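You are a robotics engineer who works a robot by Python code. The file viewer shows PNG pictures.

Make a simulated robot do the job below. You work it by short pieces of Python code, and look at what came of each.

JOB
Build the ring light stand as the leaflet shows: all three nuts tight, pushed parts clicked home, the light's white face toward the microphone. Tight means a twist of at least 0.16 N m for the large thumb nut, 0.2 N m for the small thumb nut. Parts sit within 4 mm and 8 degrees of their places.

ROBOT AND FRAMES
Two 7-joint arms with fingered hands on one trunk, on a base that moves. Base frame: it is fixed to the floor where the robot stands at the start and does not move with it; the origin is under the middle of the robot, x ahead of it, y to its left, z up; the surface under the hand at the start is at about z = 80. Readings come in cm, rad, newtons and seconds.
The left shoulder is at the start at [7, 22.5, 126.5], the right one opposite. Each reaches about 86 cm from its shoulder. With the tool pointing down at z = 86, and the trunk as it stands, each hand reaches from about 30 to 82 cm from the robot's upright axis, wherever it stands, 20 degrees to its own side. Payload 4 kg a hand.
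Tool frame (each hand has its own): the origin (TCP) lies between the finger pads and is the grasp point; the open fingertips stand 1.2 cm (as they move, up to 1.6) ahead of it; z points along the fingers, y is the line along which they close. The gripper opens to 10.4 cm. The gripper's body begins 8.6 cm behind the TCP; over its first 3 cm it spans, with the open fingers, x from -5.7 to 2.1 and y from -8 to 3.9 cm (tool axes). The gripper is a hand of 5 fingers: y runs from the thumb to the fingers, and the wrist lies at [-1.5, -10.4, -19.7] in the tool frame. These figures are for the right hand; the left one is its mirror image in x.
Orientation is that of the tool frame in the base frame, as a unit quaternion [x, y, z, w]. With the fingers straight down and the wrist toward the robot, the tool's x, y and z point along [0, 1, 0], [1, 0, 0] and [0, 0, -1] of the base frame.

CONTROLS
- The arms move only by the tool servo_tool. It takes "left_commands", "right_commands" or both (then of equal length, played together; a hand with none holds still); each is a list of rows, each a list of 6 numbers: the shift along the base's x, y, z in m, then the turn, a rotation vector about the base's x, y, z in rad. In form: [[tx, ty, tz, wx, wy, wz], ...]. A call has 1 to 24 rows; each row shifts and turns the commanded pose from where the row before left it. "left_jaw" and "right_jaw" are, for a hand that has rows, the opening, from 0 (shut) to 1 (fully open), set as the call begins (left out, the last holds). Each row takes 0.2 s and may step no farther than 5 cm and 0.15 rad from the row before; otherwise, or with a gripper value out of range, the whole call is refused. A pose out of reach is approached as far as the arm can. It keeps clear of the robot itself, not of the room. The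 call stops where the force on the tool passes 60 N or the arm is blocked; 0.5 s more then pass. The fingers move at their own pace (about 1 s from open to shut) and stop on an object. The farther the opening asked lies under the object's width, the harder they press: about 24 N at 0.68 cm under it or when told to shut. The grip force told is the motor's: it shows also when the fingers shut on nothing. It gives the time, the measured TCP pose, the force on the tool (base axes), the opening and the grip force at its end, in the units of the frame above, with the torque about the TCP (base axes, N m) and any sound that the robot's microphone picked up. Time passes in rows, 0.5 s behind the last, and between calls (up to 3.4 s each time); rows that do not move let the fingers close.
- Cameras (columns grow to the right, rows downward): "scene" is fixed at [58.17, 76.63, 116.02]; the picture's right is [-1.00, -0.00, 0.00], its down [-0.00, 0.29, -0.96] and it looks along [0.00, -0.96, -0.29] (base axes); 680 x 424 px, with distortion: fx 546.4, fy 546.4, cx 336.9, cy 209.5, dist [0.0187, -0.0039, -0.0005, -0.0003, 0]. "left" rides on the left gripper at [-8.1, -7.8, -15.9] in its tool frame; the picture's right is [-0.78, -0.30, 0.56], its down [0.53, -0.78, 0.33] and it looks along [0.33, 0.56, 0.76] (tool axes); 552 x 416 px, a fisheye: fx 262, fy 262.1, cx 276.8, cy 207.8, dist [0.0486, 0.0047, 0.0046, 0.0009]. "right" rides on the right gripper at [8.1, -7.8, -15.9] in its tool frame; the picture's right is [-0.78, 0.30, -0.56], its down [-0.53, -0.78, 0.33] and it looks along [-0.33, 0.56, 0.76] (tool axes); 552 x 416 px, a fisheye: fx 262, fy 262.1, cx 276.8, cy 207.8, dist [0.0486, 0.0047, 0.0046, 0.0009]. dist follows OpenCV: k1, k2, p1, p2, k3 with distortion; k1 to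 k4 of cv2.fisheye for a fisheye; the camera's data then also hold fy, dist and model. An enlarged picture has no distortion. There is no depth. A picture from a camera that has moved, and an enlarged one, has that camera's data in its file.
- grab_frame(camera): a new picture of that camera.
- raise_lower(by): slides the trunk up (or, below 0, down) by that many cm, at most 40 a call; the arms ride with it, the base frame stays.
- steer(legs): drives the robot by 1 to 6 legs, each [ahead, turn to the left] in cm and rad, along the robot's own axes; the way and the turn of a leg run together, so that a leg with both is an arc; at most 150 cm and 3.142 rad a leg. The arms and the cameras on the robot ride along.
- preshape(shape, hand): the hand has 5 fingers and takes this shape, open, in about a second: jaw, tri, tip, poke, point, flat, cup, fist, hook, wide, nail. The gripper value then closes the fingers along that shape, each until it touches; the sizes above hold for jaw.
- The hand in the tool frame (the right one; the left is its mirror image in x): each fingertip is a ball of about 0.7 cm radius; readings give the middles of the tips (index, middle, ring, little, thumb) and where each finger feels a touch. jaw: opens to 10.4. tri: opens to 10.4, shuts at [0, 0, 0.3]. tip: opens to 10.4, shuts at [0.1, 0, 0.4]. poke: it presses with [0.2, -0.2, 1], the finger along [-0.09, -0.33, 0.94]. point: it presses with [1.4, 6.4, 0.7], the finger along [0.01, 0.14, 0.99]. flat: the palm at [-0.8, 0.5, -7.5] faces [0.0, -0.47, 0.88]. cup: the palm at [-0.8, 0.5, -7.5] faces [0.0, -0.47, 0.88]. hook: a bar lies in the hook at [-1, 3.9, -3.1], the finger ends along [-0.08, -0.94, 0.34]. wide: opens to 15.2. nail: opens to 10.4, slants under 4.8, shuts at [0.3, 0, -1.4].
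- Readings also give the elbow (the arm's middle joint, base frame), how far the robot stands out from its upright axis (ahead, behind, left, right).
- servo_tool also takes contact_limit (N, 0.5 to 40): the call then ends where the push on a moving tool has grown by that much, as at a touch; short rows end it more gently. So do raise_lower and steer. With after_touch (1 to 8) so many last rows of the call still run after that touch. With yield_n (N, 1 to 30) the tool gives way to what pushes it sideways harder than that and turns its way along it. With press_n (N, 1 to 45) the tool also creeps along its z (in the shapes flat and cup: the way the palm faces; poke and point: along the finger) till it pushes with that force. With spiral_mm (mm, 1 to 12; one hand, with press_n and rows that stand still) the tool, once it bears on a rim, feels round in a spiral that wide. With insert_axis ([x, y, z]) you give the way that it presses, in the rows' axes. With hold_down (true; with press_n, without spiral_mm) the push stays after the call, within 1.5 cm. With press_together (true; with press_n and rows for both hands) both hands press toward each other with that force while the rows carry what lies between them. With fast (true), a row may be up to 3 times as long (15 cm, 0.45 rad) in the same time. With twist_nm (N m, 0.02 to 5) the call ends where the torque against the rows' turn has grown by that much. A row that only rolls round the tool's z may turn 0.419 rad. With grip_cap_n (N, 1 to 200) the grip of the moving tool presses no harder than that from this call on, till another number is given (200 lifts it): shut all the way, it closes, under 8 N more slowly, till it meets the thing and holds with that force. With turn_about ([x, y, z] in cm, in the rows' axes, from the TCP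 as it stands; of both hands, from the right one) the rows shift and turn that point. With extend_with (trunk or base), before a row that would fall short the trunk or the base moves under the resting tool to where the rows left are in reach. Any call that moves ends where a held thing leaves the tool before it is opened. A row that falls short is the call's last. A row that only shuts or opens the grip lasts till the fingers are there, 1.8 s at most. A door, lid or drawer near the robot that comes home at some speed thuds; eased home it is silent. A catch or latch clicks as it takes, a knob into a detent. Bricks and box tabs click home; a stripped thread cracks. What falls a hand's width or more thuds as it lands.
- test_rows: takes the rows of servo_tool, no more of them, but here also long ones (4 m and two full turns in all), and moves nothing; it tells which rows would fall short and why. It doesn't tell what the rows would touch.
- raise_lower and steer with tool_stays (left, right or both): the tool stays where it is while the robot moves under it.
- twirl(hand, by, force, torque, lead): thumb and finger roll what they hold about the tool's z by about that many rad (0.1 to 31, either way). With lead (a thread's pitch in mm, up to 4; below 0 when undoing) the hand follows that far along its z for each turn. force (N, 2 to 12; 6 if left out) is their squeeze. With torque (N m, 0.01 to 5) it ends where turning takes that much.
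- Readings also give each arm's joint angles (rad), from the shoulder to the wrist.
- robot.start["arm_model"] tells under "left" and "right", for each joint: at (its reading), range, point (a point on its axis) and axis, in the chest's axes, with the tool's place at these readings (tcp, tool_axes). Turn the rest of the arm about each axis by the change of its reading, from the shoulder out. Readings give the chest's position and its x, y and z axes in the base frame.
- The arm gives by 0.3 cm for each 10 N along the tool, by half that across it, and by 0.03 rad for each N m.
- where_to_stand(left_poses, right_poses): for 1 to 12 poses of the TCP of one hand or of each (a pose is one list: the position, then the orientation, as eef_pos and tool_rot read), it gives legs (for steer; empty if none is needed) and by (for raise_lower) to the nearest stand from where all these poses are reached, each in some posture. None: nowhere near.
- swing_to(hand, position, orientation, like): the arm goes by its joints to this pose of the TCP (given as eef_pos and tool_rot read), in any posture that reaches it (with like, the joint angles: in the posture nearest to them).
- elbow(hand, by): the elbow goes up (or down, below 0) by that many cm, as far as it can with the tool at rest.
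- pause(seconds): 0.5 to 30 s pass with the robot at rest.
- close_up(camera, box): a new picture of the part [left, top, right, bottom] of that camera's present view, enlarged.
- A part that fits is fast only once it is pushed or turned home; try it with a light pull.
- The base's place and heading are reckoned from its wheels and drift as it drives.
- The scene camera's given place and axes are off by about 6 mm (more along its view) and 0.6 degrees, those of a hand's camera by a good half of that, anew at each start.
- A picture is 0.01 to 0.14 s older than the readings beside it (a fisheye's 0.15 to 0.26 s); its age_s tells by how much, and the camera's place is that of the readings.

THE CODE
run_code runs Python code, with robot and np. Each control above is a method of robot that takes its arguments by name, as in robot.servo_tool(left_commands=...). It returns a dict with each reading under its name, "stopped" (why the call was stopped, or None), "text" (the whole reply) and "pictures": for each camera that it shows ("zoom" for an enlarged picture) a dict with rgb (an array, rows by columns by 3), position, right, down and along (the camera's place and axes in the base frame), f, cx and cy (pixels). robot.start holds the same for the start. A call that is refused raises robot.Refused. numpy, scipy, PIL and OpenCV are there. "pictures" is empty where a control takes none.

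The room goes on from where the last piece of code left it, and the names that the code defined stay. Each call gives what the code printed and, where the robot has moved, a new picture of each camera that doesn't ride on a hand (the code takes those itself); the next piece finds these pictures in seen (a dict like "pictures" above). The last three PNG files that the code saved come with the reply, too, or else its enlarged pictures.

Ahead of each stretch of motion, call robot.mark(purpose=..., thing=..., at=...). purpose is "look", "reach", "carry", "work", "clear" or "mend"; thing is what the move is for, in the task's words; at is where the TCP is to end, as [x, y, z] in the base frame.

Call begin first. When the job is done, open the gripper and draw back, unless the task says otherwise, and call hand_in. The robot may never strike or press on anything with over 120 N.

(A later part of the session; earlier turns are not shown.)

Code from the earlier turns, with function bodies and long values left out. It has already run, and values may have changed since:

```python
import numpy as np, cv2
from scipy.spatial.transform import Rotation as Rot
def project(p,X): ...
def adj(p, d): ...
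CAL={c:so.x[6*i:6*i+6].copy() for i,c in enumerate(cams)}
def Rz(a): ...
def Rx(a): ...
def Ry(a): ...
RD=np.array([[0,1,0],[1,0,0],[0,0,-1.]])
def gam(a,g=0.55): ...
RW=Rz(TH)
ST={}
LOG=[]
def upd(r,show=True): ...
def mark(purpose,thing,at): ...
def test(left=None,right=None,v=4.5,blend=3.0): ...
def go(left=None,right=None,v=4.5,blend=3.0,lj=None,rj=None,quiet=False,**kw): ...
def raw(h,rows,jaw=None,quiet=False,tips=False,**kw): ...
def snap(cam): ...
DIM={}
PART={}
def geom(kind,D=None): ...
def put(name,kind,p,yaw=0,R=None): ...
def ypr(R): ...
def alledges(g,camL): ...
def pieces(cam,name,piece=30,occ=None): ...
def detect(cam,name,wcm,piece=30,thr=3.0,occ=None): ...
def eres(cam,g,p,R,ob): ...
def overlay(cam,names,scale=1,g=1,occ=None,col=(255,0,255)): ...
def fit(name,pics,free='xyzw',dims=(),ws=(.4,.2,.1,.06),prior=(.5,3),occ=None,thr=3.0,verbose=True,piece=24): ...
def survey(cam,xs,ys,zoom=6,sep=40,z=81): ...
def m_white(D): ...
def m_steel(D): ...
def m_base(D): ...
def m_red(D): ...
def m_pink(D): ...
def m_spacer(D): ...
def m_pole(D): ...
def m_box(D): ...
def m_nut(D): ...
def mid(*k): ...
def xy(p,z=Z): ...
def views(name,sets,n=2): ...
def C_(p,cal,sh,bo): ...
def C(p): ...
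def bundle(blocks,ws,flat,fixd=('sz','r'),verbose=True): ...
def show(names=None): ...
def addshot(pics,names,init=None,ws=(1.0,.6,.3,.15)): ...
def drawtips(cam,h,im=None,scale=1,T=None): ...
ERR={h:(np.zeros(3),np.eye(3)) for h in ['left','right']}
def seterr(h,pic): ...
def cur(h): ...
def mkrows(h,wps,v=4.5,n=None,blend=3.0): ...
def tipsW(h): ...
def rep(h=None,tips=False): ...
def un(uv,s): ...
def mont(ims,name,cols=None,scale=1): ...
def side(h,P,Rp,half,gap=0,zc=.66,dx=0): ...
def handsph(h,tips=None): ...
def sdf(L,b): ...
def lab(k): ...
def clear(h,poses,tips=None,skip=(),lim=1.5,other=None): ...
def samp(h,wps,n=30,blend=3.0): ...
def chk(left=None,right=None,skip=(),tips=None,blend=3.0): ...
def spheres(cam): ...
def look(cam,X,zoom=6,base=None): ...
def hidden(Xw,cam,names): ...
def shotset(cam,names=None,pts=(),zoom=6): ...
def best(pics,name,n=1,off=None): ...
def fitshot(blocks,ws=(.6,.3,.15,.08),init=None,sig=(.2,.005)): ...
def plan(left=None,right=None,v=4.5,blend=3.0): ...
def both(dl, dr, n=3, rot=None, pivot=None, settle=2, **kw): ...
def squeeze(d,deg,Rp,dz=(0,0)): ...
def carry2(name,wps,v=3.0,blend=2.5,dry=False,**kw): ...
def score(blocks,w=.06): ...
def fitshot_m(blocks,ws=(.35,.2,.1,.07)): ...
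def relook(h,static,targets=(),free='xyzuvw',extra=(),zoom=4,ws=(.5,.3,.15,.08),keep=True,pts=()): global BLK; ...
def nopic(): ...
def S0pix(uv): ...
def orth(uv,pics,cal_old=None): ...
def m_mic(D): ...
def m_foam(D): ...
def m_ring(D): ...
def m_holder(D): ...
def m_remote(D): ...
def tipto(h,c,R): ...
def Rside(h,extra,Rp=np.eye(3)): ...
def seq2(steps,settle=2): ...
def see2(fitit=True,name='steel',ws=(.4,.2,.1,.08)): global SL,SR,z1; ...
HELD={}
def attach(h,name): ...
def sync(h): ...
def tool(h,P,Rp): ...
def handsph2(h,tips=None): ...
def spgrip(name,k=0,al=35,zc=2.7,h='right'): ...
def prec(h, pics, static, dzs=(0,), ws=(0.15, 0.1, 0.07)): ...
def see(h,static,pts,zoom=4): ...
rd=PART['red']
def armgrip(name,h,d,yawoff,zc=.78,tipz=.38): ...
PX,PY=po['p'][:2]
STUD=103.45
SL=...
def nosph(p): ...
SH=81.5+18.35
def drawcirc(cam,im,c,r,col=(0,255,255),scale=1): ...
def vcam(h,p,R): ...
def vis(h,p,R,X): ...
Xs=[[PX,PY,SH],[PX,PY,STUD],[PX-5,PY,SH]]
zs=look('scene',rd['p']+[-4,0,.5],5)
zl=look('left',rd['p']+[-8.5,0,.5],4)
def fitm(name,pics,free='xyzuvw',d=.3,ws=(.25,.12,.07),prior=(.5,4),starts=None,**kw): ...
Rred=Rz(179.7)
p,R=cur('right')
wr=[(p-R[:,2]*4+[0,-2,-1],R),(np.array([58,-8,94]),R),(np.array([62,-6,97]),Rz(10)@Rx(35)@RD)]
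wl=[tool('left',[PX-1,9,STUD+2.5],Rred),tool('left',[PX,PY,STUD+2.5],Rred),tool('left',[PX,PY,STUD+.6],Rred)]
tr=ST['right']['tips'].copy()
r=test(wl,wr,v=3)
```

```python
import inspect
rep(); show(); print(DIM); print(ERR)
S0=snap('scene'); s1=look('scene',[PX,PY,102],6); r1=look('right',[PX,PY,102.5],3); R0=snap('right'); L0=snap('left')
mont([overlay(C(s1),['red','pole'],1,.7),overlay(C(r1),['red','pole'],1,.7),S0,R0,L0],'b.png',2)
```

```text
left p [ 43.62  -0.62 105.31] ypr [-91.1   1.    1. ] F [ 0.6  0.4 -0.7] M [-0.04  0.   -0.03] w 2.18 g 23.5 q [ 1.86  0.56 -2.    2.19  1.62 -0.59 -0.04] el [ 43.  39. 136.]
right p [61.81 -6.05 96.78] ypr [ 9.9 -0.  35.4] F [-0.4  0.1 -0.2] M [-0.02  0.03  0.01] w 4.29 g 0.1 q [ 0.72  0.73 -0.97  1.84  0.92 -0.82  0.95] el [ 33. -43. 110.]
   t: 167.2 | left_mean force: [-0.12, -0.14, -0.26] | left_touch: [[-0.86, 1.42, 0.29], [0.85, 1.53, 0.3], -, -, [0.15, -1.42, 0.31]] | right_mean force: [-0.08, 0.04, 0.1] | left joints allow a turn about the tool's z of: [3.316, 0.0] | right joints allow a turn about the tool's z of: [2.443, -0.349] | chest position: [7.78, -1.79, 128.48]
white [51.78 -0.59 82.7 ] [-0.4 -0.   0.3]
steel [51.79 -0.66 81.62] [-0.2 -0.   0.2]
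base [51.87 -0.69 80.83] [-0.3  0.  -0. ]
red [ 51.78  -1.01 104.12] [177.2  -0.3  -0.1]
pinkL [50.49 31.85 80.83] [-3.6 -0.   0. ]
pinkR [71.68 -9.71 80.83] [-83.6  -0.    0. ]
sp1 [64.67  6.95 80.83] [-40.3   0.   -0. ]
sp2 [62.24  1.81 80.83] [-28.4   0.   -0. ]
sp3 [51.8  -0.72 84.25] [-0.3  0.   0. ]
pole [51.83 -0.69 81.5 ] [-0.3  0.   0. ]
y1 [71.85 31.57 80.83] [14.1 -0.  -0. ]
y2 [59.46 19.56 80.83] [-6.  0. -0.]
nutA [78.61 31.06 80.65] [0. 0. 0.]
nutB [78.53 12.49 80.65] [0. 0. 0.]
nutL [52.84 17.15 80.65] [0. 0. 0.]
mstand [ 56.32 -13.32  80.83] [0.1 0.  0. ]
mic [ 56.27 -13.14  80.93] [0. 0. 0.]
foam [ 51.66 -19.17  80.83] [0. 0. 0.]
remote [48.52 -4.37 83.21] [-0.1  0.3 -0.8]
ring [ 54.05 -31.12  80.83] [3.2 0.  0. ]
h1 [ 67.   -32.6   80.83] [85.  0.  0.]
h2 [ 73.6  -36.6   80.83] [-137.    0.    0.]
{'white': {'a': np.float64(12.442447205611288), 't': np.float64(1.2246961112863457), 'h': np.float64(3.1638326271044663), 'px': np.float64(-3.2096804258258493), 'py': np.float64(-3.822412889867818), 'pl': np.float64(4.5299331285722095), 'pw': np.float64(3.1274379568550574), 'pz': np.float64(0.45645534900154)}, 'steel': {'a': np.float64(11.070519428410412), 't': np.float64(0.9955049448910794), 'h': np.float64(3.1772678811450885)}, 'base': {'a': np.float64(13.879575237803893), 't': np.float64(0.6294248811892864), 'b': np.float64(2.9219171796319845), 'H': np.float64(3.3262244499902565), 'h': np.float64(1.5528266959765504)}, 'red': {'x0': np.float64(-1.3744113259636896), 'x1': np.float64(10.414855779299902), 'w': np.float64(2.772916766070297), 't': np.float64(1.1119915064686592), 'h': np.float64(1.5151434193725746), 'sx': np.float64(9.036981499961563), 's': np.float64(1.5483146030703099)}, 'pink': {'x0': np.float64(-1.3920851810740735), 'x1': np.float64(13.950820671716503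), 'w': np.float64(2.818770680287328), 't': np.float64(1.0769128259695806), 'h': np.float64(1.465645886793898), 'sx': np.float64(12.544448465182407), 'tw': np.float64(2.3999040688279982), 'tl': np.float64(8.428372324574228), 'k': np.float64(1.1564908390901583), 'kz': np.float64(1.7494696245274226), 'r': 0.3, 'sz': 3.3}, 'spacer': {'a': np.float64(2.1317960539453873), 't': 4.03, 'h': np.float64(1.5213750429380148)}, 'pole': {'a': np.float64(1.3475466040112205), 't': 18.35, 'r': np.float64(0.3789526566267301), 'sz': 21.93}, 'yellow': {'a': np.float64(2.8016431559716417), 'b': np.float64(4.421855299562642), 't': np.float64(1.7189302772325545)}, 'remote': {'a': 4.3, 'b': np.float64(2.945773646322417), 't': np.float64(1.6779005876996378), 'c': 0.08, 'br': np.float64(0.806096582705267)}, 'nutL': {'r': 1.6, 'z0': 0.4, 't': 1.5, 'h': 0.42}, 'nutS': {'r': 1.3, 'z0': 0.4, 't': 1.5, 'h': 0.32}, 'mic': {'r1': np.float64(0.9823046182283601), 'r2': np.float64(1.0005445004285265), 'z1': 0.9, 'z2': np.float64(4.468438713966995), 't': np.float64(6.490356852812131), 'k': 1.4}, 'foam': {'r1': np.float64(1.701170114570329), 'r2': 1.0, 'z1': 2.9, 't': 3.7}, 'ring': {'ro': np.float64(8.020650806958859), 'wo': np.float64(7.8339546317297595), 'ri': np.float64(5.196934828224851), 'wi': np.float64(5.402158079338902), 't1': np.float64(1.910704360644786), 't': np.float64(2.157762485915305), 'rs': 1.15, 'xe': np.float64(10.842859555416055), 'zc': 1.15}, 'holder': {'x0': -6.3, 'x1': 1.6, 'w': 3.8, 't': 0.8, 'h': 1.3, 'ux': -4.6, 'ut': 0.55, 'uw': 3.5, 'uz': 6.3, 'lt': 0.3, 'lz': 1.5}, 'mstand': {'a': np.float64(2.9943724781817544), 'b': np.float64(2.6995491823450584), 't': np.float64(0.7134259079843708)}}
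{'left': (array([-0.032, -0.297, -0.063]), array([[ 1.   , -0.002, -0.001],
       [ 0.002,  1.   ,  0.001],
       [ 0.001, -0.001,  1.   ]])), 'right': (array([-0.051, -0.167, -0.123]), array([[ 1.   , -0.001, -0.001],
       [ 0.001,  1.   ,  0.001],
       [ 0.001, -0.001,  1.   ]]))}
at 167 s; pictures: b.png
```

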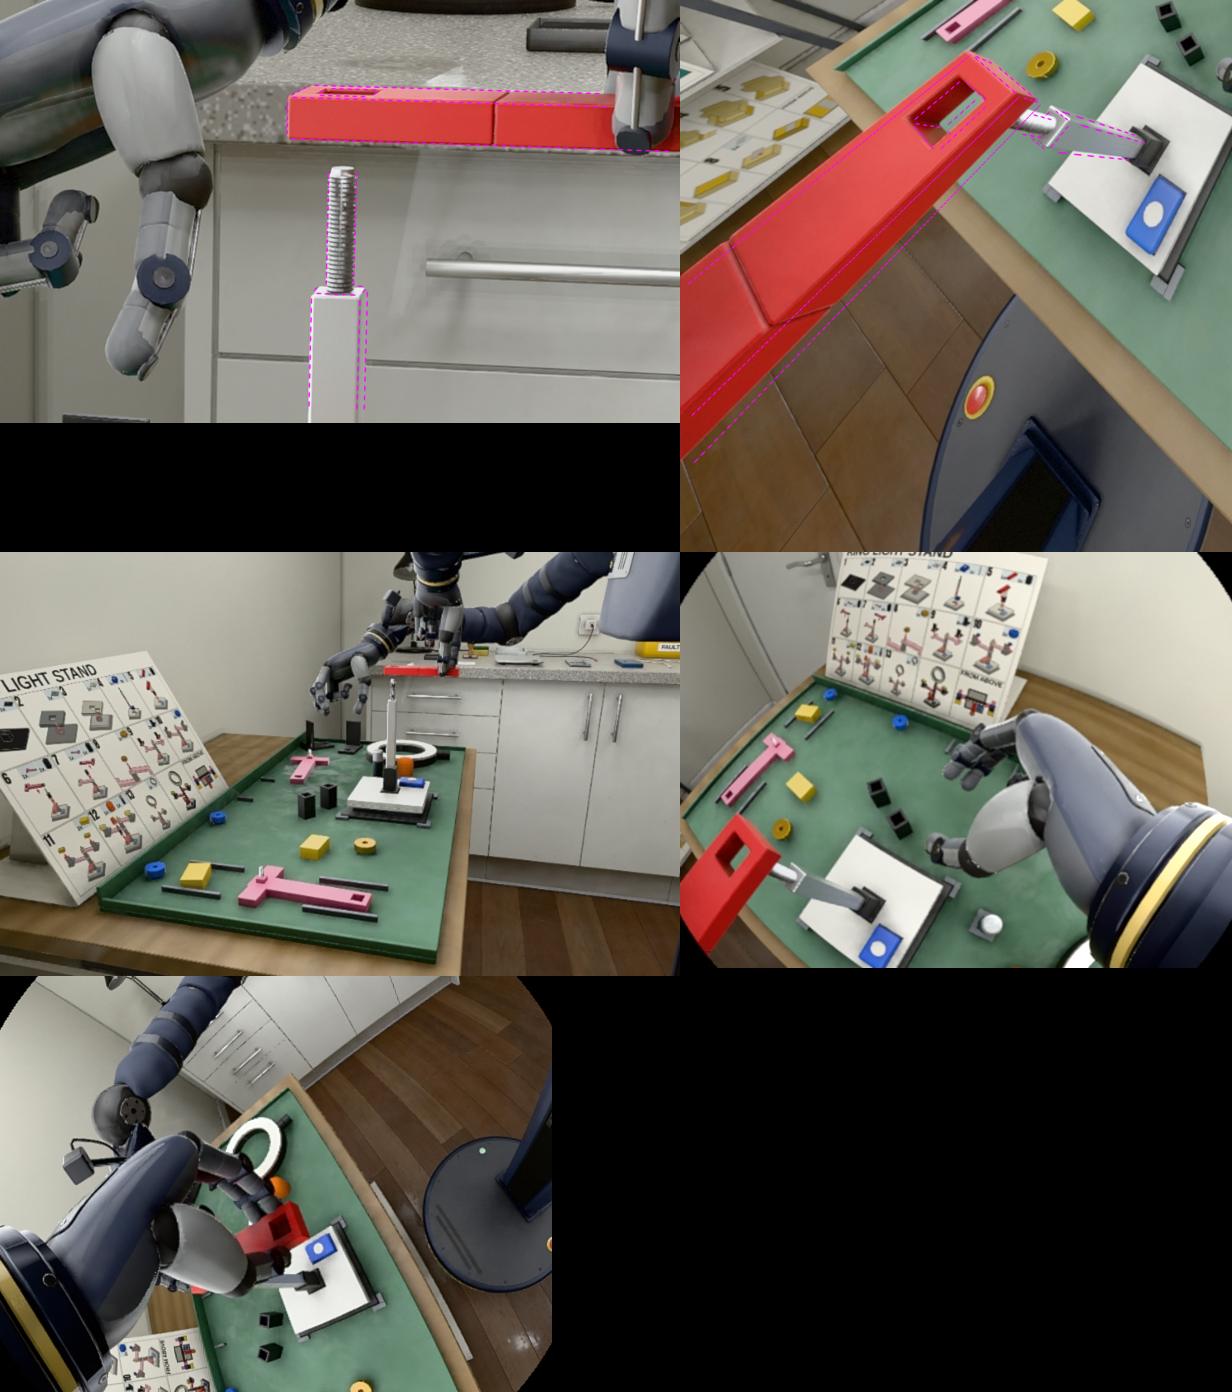

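```python
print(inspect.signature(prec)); 
Rred=Rz(179.7)
p1,R1=tool('left',[PX+.03,PY,103.7],Rred); p2,R2=tool('left',[PX+.03,PY,SH+.4],Rred)
print(p1,p2,ypr(R1@RD.T)); chk([(p1,R1),(p2,R2)],None,skip=['red'])
pf,_=tool('left',[PX,PY,88.3],Rred)
mark('carry','red arm',pf)
go([(p1,R1),(p2,R2)],None,v=.9,blend=.3,contact_limit=4)
sync('left')
b,SR=see('right',['white','base','remote','pole','sp3'],[[PX,PY,100.5],[PX-4,PY,101]],4)
s1=look('scene',[PX-1,PY,101],6); s2=look('scene',[PX-7,PY,101],6)
fitm('red',[s1,s2]+SR[:2],d=.15)
mont([overlay(C(s1),['red','pole'],1,.7),overlay(C(SR[0]),['red','pole'],1,.7),overlay(C(SR[1]),['red','pole'],1,.7)],'b.png',3)
```

```text
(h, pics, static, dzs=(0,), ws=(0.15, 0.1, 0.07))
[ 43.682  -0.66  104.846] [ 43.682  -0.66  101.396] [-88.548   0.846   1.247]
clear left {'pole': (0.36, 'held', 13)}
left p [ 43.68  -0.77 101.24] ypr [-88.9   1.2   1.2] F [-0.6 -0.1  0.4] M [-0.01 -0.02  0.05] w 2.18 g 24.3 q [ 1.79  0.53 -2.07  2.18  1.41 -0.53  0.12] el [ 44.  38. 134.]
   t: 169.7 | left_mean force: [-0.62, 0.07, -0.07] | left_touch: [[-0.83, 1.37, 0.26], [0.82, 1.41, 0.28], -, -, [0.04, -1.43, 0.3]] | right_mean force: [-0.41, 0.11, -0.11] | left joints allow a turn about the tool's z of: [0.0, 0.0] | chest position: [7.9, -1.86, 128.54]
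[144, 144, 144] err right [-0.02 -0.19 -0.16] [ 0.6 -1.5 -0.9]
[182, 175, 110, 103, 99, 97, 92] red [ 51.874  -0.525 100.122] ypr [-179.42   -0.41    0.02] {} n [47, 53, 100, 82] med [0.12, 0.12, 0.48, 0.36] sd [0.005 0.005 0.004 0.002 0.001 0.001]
at 170 s; pictures: scene, b.png
```

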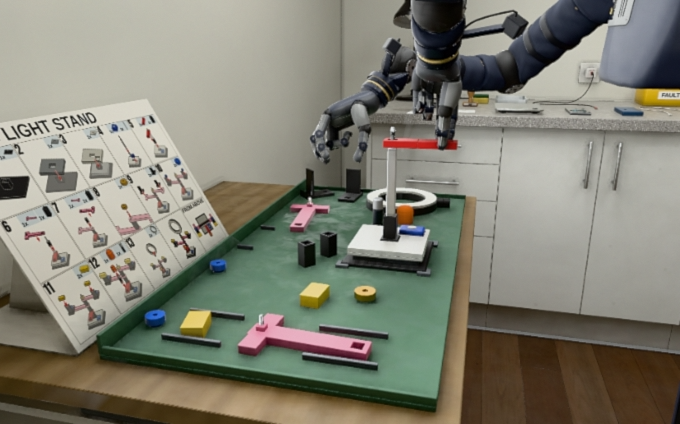

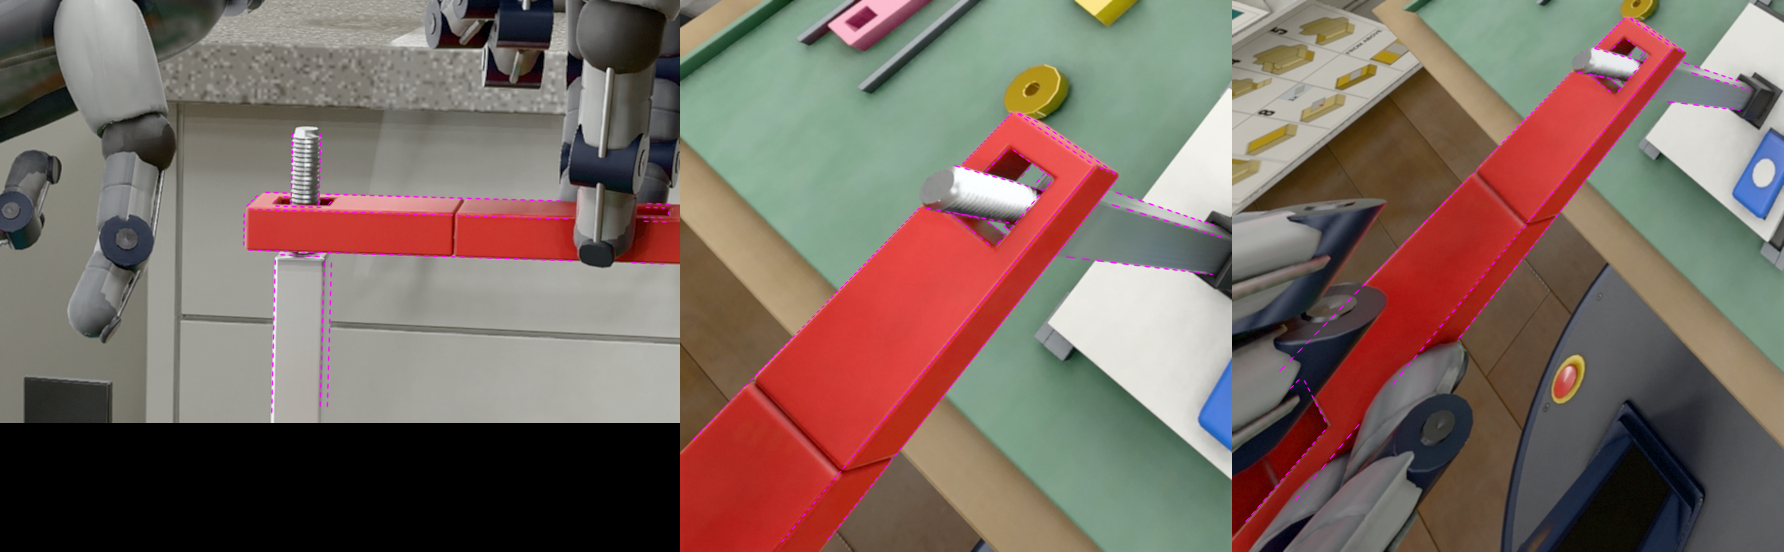

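```python
import copy
pole0=copy.deepcopy(PART['pole'])
s3=look('scene',[PX,PY,92],6)
fit('pole',[s1,s3]+SR[:2],'xyw',ws=(.15,.1,.06),prior=(.3,3))
print(PART['pole']['p']+PART['pole']['R']@[0,0,18.35])
z=look('right',[PX,PY,100.3],6); z['shot']=SR[0]['shot']
mont([overlay(C(s1),['red','pole'],1,.7),overlay(C(z),['red','pole'],1,.7),z],'b.png',3)
```

```text
pole [51.847 -0.71  81.5  ] ypr [-2.22  0.    0.  ] {} n [22, 35, 18, 9] med [0.59, 0.43, 1.06, 0.46] sd [0.011 0.052 0.009]
[51.847 -0.71  99.85 ]
at 170 s; pictures: b.png
```

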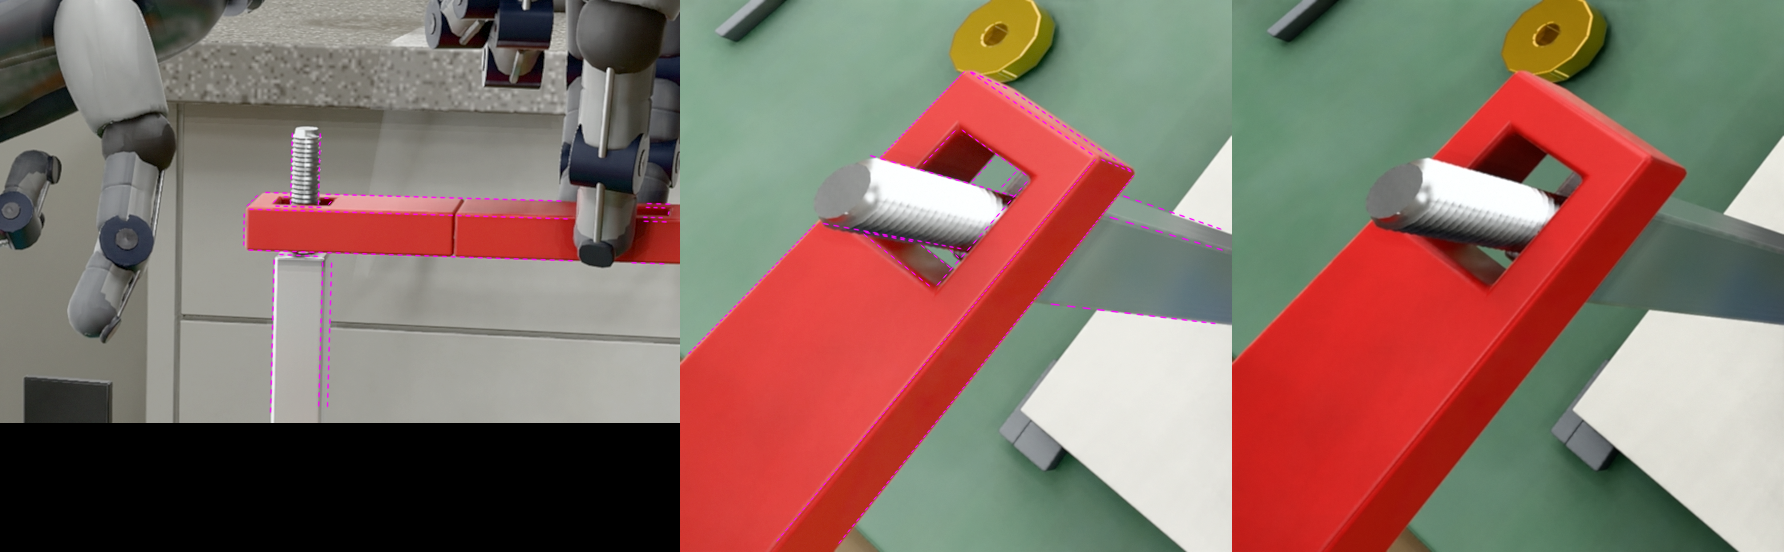

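```python
PART['pole']=copy.deepcopy(pole0); PART['pole']['p'][:2]=[51.85,-0.70]; PX,PY=51.85,-0.70
attach('left','red')
p1,R1=tool('left',[PX,PY,100.1],Rred); p2,R2=tool('left',[PX,PY,98.6],Rred)
go([(p1,R1),(p2,R2)],None,v=.45,blend=.05,contact_limit=4)
sync('left'); show(['red'])
```

```text
left p [43.67 -0.75 99.71] ypr [-89.5   1.2   1.8] F [ 0.5  0.4 -0.4] M [ 0.01 -0.02 -0.01] w 2.18 g 23.5 q [ 1.75  0.52 -2.08  2.17  1.34 -0.52  0.14] el [ 44.  37. 133.]
   t: 171.7 | left_mean force: [0.54, 0.18, -0.21] | left_touch: [[-0.8, 1.39, 0.28], [0.81, 1.41, 0.34], -, -, [0.0, -1.41, 0.25]] | right_mean force: [0.2, 0.26, 0.05] | left joints allow a turn about the tool's z of: [0.0, -2.443] | chest position: [7.91, -1.86, 128.54]
red [51.88 -0.59 98.67] [180.    0.2   0.1]
at 172 s; pictures: scene
```

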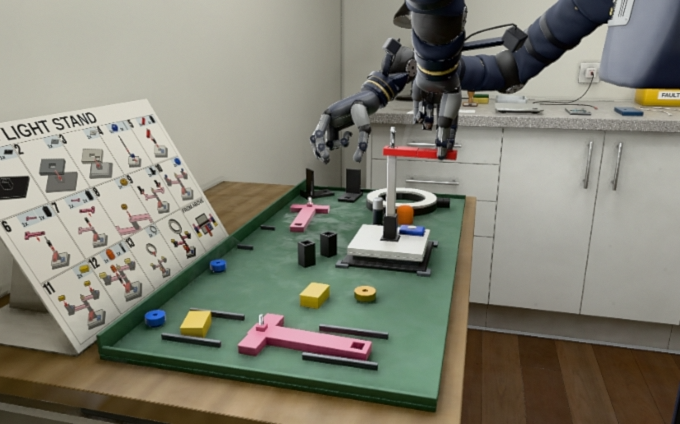

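```python
p2,R2=tool('left',[PX,PY,88.1],Rred)
p0,R0_=cur('left'); p2=np.r_[p0[:2],p2[2]]
chk([(p2,R0_)],None,skip=['red']); test([(p2,R0_)])
go([(p2,R0_)],None,v=1.5,contact_limit=5)
sync('left'); show(['red'])
s1=look('scene',[PX-4,PY,88],6); fitm('red',[s1],'xzv',d=.15)
mont([overlay(C(s1),['red','pole','sp3'],2,.7)],'b.png',3)
```

```text
clear left {'sp3': (-0.16, 'held', 29), 'pole': (-0.03, 'held', 0)}
6 rows: every row is in reach
left fingertips at the last pose, as now bent (base frame): [[41.2, -12.1, 88.8], [42.7, -12.6, 88.9], [44.7, -10.8, 95.9], [45.9, -11.0, 96.4], [42.8, -8.8, 88.9]]
left p [43.74 -0.95 95.48] ypr [-89.5   1.2   1.8] F [ 1.  -0.2 -1.1] M [0.   0.03 0.01] w 2.19 g 24.6 q [ 1.64  0.5  -2.11  2.12  1.2  -0.49  0.19] el [ 45.  37. 130.]
   t: 174.4 | left_touch: [[-1.02, 1.43, 0.29], [0.89, 1.34, 0.33], -, -, [-0.09, -1.37, 0.32]] | left joints allow a turn about the tool's z of: [0.0, -2.443] | chest position: [7.91, -1.85, 128.57] | stopped in row 5 (left hand): the force on the tool changed by as much as was asked; the commanded pose now lies on the row's line, as far along as the tool got
red [51.95 -0.79 94.44] [180.    0.2   0.1]
[7, 7, 6, 6, 0] red [51.8   -0.79  94.426] ypr [179.99   0.75   0.06] {} n [8] med [0.03] sd [0.5   0.031 0.004]
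at 174 s; pictures: scene, b.png
```

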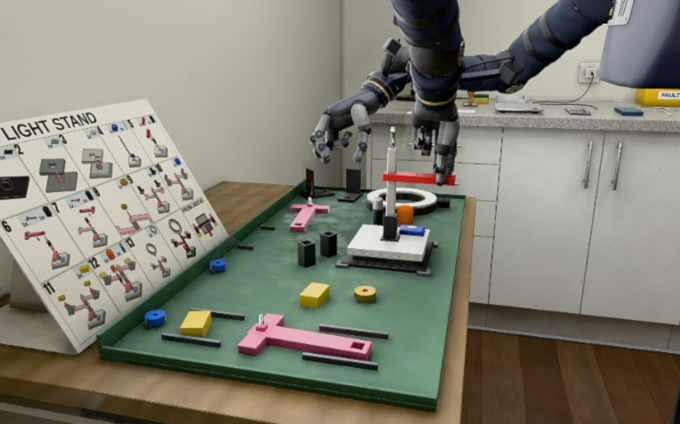

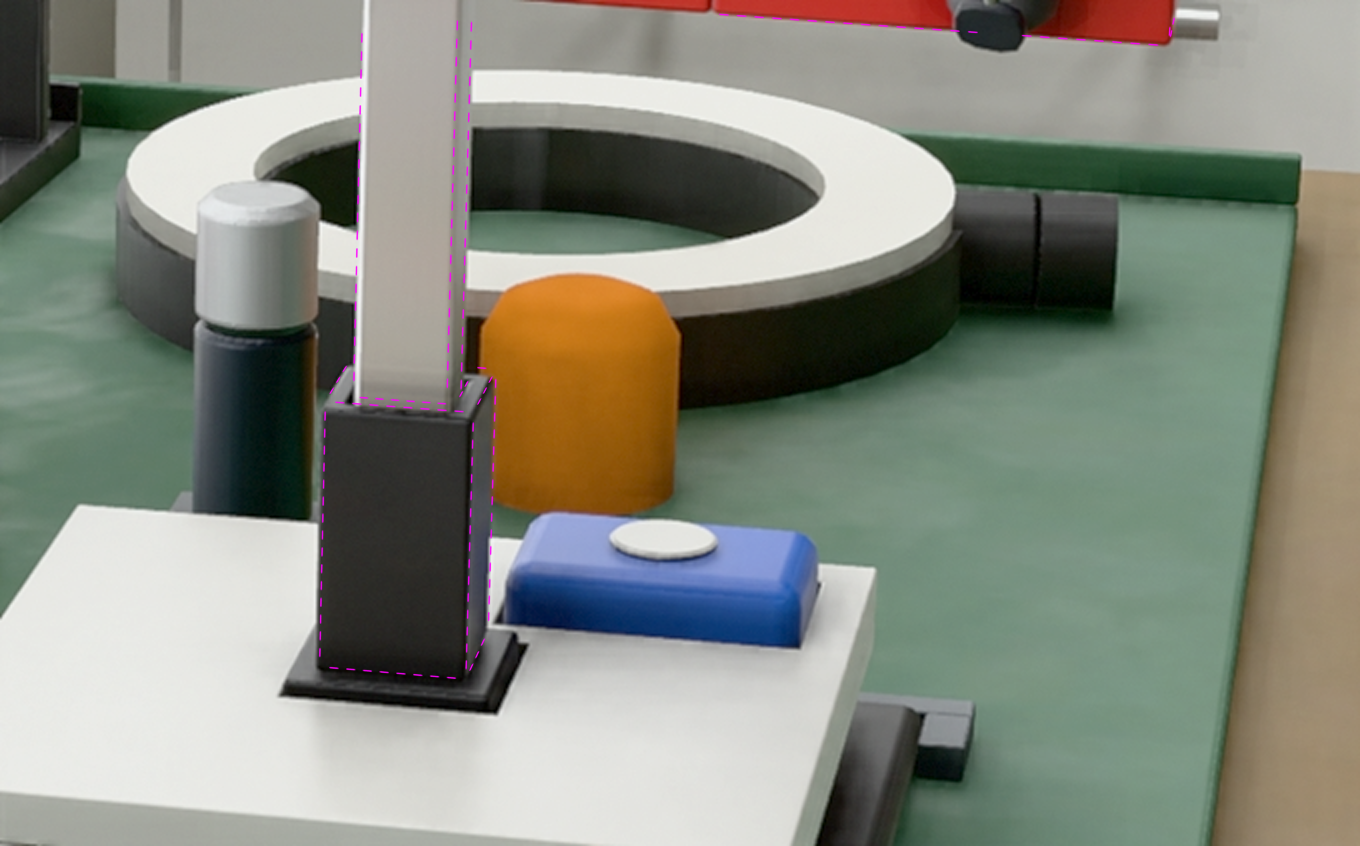

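```python
sync('left')
b,SR=see('right',['white','base','remote','pole','sp3'],[[PX,PY,95],[PX-4,PY,95]],4)
s1=look('scene',[PX-1,PY,95],6); s2=look('scene',[PX-7,PY,95],6)
fitm('red',[s1,s2]+SR[:2],d=.15)
mont([overlay(C(s1),['red','pole'],1,.7),overlay(C(SR[0]),['red','pole'],1,.7),overlay(C(SR[1]),['red','pole'],1,.7)],'b.png',3)
print(ST['r']['text'])
```

```text
[138, 136, 136] err right [ 0.02 -0.22 -0.13] [ 0.4 -1.9 -0.9]
[150, 147, 147, 147, 147, 136, 92] red [51.841 -0.649 94.477] ypr [-179.19    1.03    0.2 ] {} n [47, 57, 68, 60] med [0.19, 0.22, 0.37, 0.26] sd [0.007 0.005 0.004 0.002 0.001 0.001]
t: 174.4
left_eef_pos: [42.43, -10.78, 95.54]
left_tool_rot: [0.993, -0.113, 0.016, -0.009]
left_wrist_force: [0.9, -0.4, -1.1]
left_moment: [0.01, 0.03, 0.01]
left_gripper_width: 2.19
left_grasp_force: 24.6
left_shape: tri
left_fingertips: [[-0.96, 1.82, 0.28], [0.91, 1.84, 0.34], [2.54, -0.41, -6.6], [3.75, -0.47, -7.16], [-0.1, -1.78, 0.26]]
left_touch: [[-1.02, 1.43, 0.29], [0.89, 1.34, 0.33], -, -, [-0.09, -1.37, 0.32]]
left_joint angles: [1.642, 0.499, -2.11, 2.117, 1.196, -0.494, 0.187]
left_elbow: [52.12, 25.47, 129.71]
right_eef_pos: [58.8, -20.05, 96.87]
right_tool_rot: [0.693, 0.652, 0.224, -0.209]
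right_wrist_force: [0.2, 0.8, 0.4]
right_moment: [0.02, 0.0, -0.02]
right_gripper_width: 4.29
right_grasp_force: 0.1
right_shape: tri
right_fingertips: [[0.9, 2.79, 0.38], [-0.86, 2.79, 0.35], [-2.52, -0.65, -5.59], [-3.66, -0.86, -6.17], [0.0, -2.9, 0.25]]
right_joint angles: [0.716, 0.731, -0.972, 1.84, 0.916, -0.812, 0.953]
right_elbow: [22.09, -49.63, 109.71]
left joints allow a turn about the tool's z of: [0.0, -2.443]
trunk travel left (down, up): [-78.0, 16.0]
robot x, y, heading: [8.2, -1.74, -0.232]
stands out: [60.6, 27.0, 44.3, 51.2]
chest position: [7.91, -1.85, 128.57]
chest axes: [[0.9742, -0.2259, -0.0002], [0.2259, 0.9742, 0.0], [0.0002, 0.0, 1.0]]
stopped in row 5 (left hand): the force on the tool changed by as much as was asked; the commanded pose now lies on the row's line, as far along as the tool got
at 174 s; pictures: b.png
```

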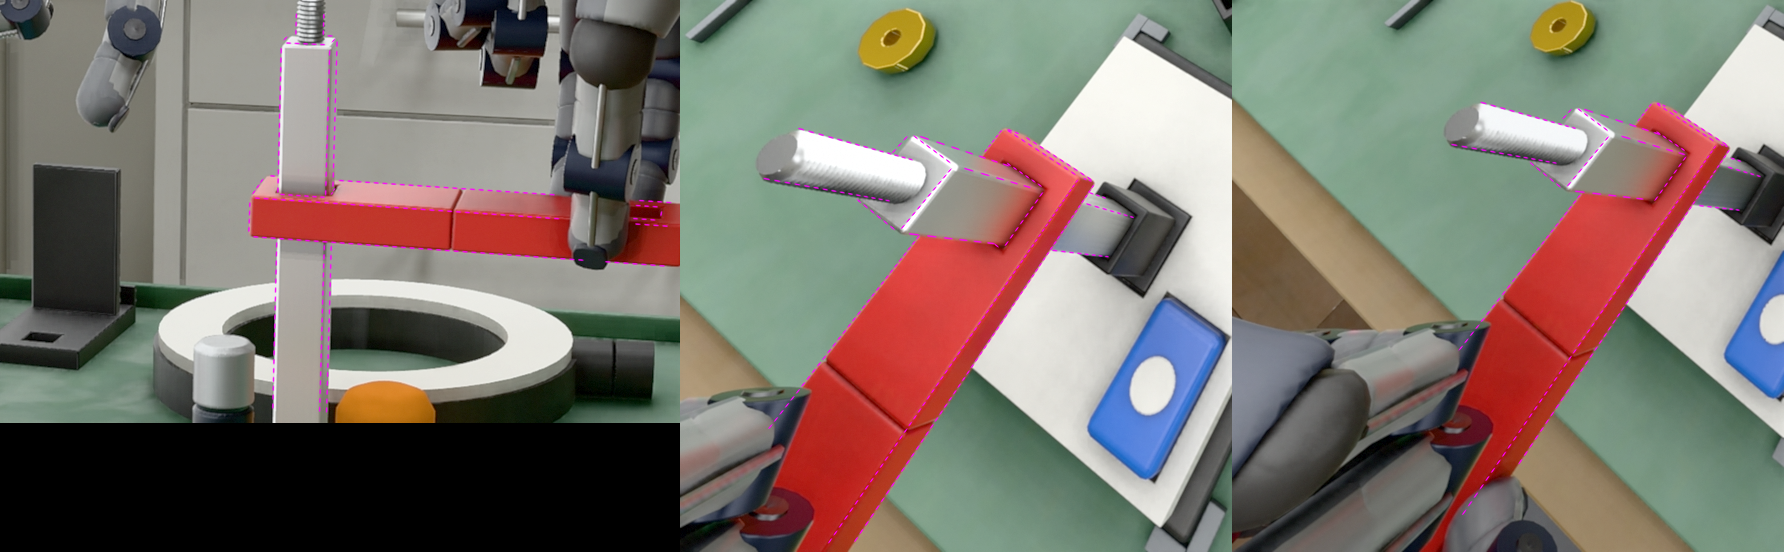

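```python
attach('left','red')
p1,R1=tool('left',[PX,PY,93.5],Rred); p2,R2=tool('left',[PX,PY,88.32],Rred)
go([(p1,R1),(p2,R2)],None,v=1.2,blend=.3,contact_limit=7)
sync('left'); show(['red'])
s1=look('scene',[PX-4,PY,89],6); fitm('red',[s1],'xzv',d=.15)
mont([overlay(C(s1),['red','pole','sp3'],2,.7)],'b.png',3)
```

```text
left p [43.68 -0.77 94.97] ypr [-90.6   1.    1. ] F [ 1.6 -0.6  1.8] M [-0.01  0.02  0.01] w 2.22 g 23.9 q [ 1.64  0.5  -2.13  2.1   1.25 -0.46  0.12] el [ 45.  37. 130.]
   t: 175.6 | left_touch: [[-0.94, 1.41, 0.33], [0.95, 1.44, 0.29], -, -, [-0.1, -1.43, 0.27]] | left joints allow a turn about the tool's z of: [0.0, -2.618] | chest position: [7.9, -1.9, 128.57] | stopped in row 3 (left hand): the force on the tool changed by as much as was asked; the commanded pose now lies on the row's line, as far along as the tool got
red [51.77 -0.63 93.85] [179.7   0.2   0.4]
[23, 23, 23, 23, 13] red [51.838 -0.634 94.42 ] ypr [179.66   3.77   0.37] {} n [34] med [0.22] sd [0.016 0.008 0.001]
at 176 s; pictures: scene, b.png
```

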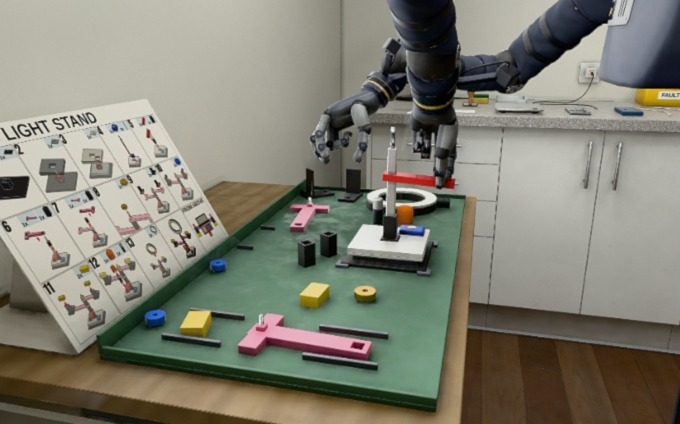

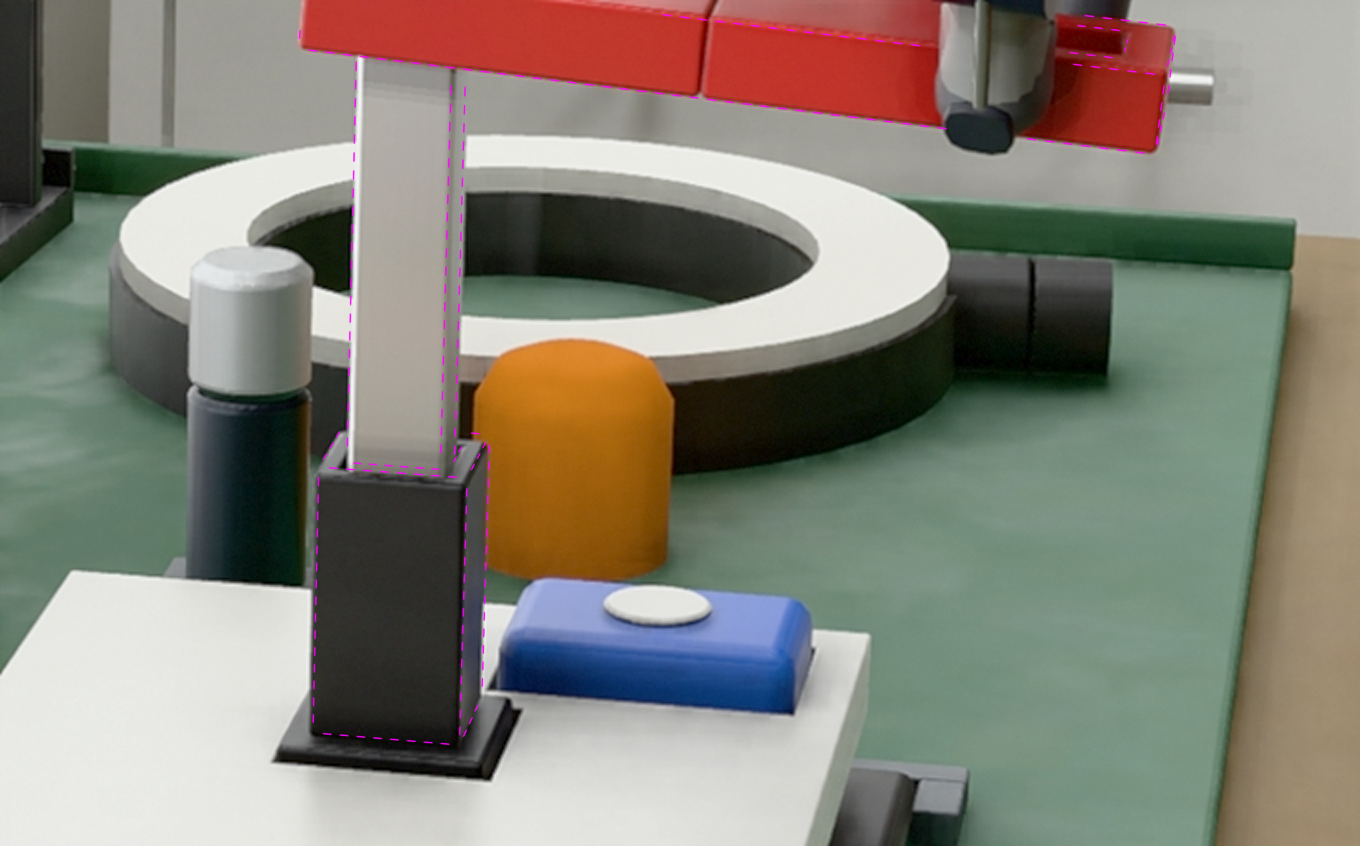

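```python
upd(robot.pause(seconds=0.8)); rep('left')
b,SR=see('right',['white','base','remote','pole','sp3'],[[PX,PY,95],[PX-4,PY,95]],4)
s1=look('scene',[PX-1,PY,95],6); s2=look('scene',[PX-7,PY,95],6)
PART['red']['p']=np.array([51.84,-.64,94.42]); PART['red']['R']=Rz(179.7)@Ry(3.7)
fitm('red',[s1,s2]+SR[:2],d=.1)
z=look('right',[PX,PY,95.3],8); z['shot']=SR[0]['shot']
mont([overlay(C(s1),['red','pole'],1,.7),overlay(C(z),['red','pole'],1,.7),z],'b.png',3)
```

```text
left p [43.68 -0.75 94.96] ypr [-90.4   1.    1.1] F [ 1.1 -2.5  2.8] M [-0.   -0.03  0.  ] w 2.22 g 23.8 q [ 1.64  0.5  -2.13  2.1   1.25 -0.46  0.12] el [ 45.  37. 130.]
   t: 176.4 | left_mean force: [1.09, -2.45, 2.15] | left_touch: [[-0.96, 1.44, 0.39], [0.94, 1.37, 0.38], -, -, [-0.13, -1.43, 0.28]] | right_mean force: [-0.02, -0.13, 0.19] | chest position: [7.89, -1.9, 128.57]
[139, 139, 138] err right [-0.   -0.19 -0.18] [ 1.1 -0.1 -0.9]
[146, 146, 146, 146, 146, 146, 146] red [51.877 -0.668 94.412] ypr [-179.67    3.91    0.36] {} n [49, 57, 67, 59] med [0.13, 0.22, 0.35, 0.3] sd [0.008 0.006 0.004 0.002 0.001 0.001]
at 176 s; pictures: scene, b.png
```

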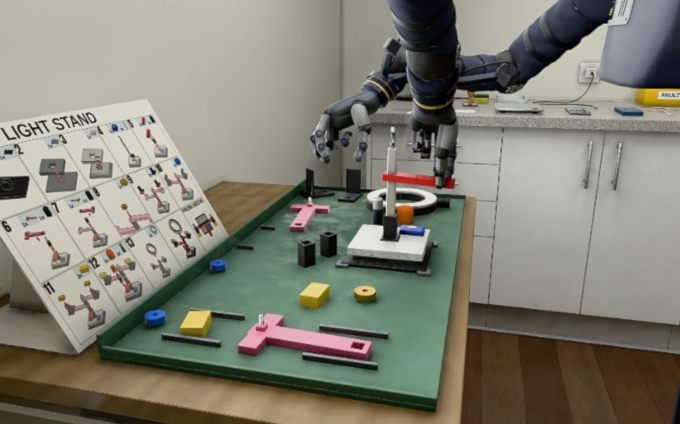

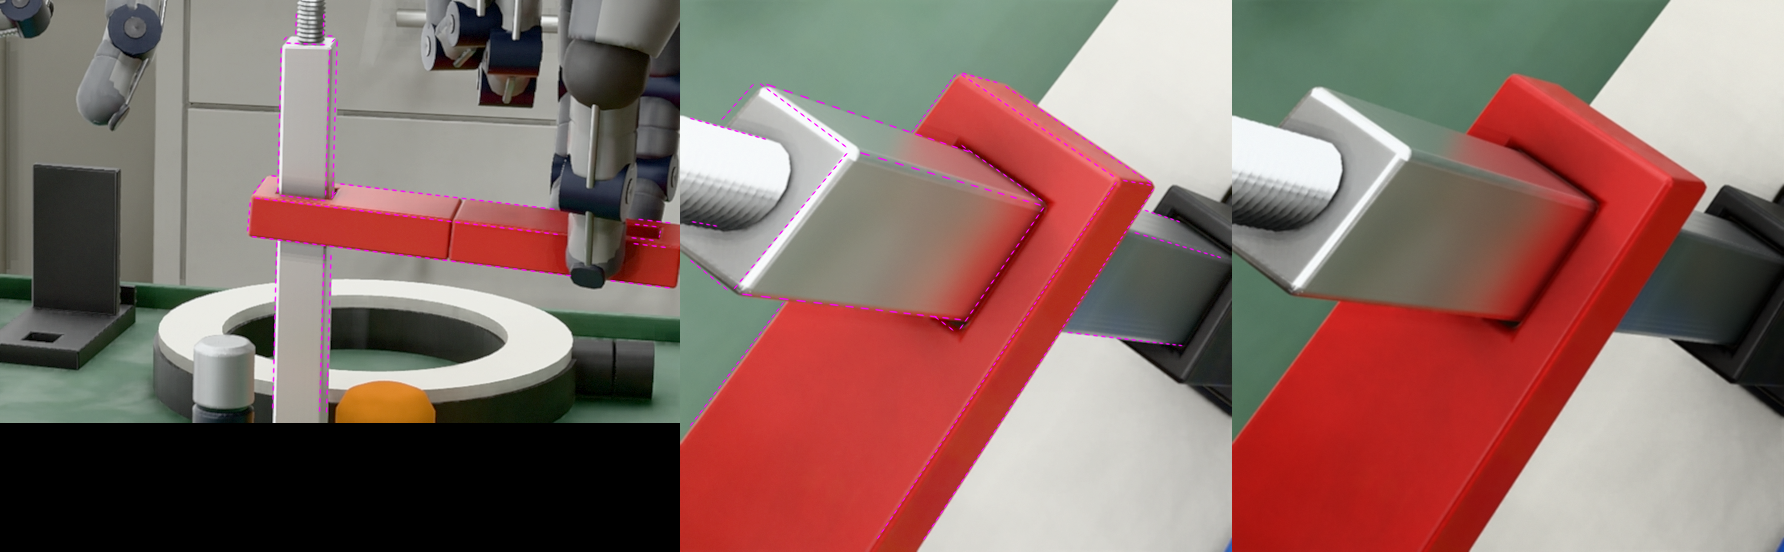

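```python
im=cv2.resize(gam(s3['rgb'],1.3)[:,240:440],None,fx=3,fy=3,interpolation=cv2.INTER_CUBIC)
print(project(C(s3),np.array([[PX,PY+.67,94.4],[PX,PY+.67,92]]))*3)
mont([im,gam(R0['rgb'],1)],'b.png',2)
for l in LOG[-6:]:
    print(l['t'] if 't' in l else '', RW.T@np.array(l['left_eef_pos']), RW.T@np.array(l['left_wrist_force']), l['left_fingertips'], l.get('left_touch'))
```

```text
[[1007.63   401.85 ]
 [1001.315  649.446]]
167.2 [ 43.653  -0.322 105.37 ] [ 0.635  0.357 -0.7  ] [[-0.84, 1.86, 0.3], [0.76, 1.89, 0.3], [2.54, -0.41, -6.6], [3.75, -0.47, -7.16], [0.08, -1.66, 0.22]] [[-0.86, 1.42, 0.29], [0.85, 1.53, 0.3], None, None, [0.15, -1.42, 0.31]]
169.7 [ 43.71   -0.473 101.3  ] [-0.584 -0.139  0.4  ] [[-0.84, 1.86, 0.3], [0.76, 1.89, 0.3], [2.54, -0.41, -6.6], [3.75, -0.47, -7.16], [-0.04, -1.76, 0.37]] [[-0.83, 1.37, 0.26], [0.82, 1.41, 0.28], None, None, [0.04, -1.43, 0.3]]
171.7 [43.705 -0.454 99.77 ] [ 0.514  0.431 -0.4  ] [[-0.84, 1.86, 0.3], [0.76, 1.89, 0.3], [2.54, -0.41, -6.6], [3.75, -0.47, -7.16], [-0.04, -1.76, 0.37]] [[-0.8, 1.39, 0.28], [0.81, 1.41, 0.34], None, None, [0.0, -1.41, 0.25]]
174.4 [43.773 -0.653 95.54 ] [ 0.968 -0.181 -1.1  ] [[-0.96, 1.82, 0.28], [0.91, 1.84, 0.34], [2.54, -0.41, -6.6], [3.75, -0.47, -7.16], [-0.1, -1.78, 0.26]] [[-1.02, 1.43, 0.29], [0.89, 1.34, 0.33], None, None, [-0.09, -1.37, 0.32]]
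175.6 [43.71  -0.473 95.03 ] [ 1.57  -0.551  1.8  ] [[-1.0, 1.83, 0.26], [0.91, 1.84, 0.34], [2.54, -0.41, -6.6], [3.75, -0.47, -7.16], [-0.1, -1.78, 0.26]] [[-0.94, 1.41, 0.33], [0.95, 1.44, 0.29], None, None, [-0.1, -1.43, 0.27]]
176.4 [43.715 -0.451 95.02 ] [ 1.112 -2.511  2.8  ] [[-1.0, 1.83, 0.26], [0.91, 1.84, 0.34], [2.54, -0.41, -6.6], [3.75, -0.47, -7.16], [-0.1, -1.78, 0.26]] [[-0.96, 1.44, 0.39], [0.94, 1.37, 0.38], None, None, [-0.13, -1.43, 0.28]]
at 176 s; pictures: b.png
```

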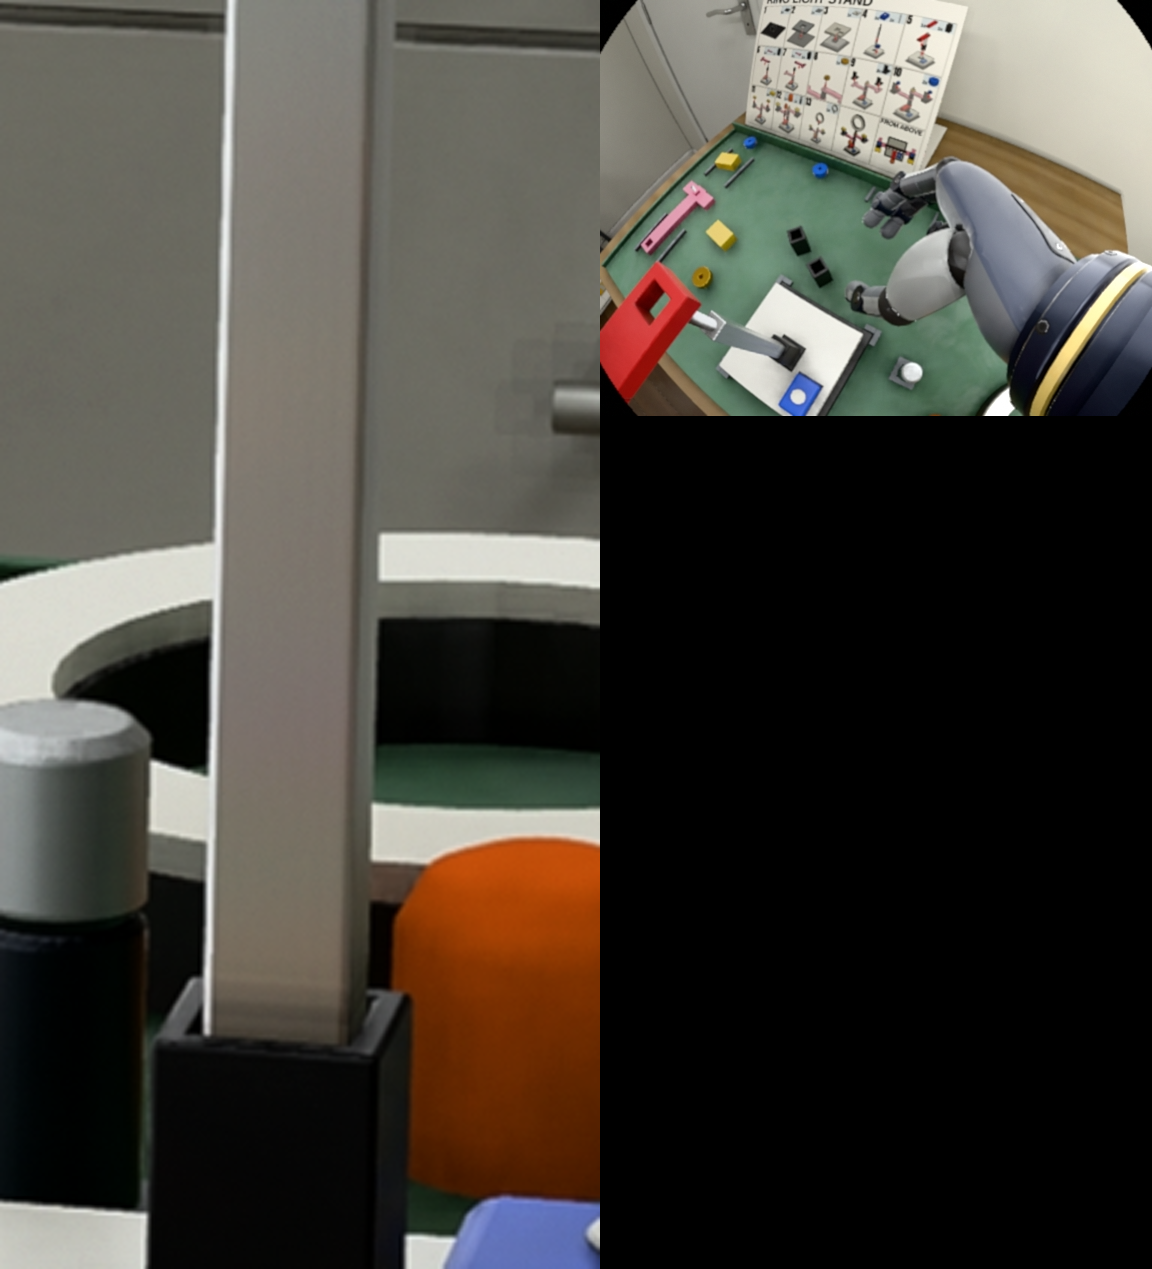

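```python
pS,RS=spgrip('sp1',1); print(pS,ypr(RS@RD.T))
pre=pS+[0,0,3.2]
wr=[(pre,RS)]
pl,Rl=cur('left')
pP,RP=armgrip('pinkL','left',7.8,-90); print(pP,ypr(RP@RD.T))
wl=[(pl+[-.3,0,3],None),(pl+[-1,9,5],None),(pP+[0,0,4],RP)]
tipsO=ST['right']['tips'].copy(); tl=tipsO*[-1,1,1]
H_=dict(HELD); HELD.clear()
clear('left',samp('left',wl),tl,other=samp('right',wr)); clear('right',samp('right',wr+[(pS,RS)]),None)
HELD.update(H_)
test(wl,wr)
vis('right',pre,RS,[PART['sp1']['p']+[0,0,4],PART['sp1']['p']+[0,0,1]])
vis('left',pP+[0,0,4],RP,[PART['pinkL']['p']+PART['pinkL']['R']@[d,0,1] for d in (0,4,8,12.5)])
```

```text
[64.834  6.804 83.842] [49.694  0.    35.   ]
[58.274 31.359 81.991] [-93.597   0.      0.   ]
clear left {'red': (0.72, 'index8', 0)}
clear right {'sp1': (1.02, 'middle8', 27), 'sp2': (-0.1, 'thumb6', 29)}
14 rows: every row is in reach
left fingertips at the last pose, as now bent (base frame): [[62.5, 15.9, 85.5], [64.4, 15.4, 85.5], [66.6, 16.9, 92.4], [67.8, 16.7, 92.9], [64.5, 19.1, 85.6]]
right fingertips at the last pose, as now bent (base frame): [[66.4, -5.7, 87.4], [67.3, -6.9, 86.4], [67.3, -12.8, 90.4], [67.9, -13.8, 90.2], [62.3, -9.7, 86.9]]
[64.8  6.8 87. ] [ 61.8  -0.7 104.6] [[268.0, 266.0], [269.0, 279.0]] [False False]
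[58.3 31.4 86. ] [ 50.3  39.6 100.9] [[380.0, 216.0], [337.0, 243.0], [297.0, 267.0], [257.0, 289.0]] [False False False  True]
at 176 s; pictures: scene
```

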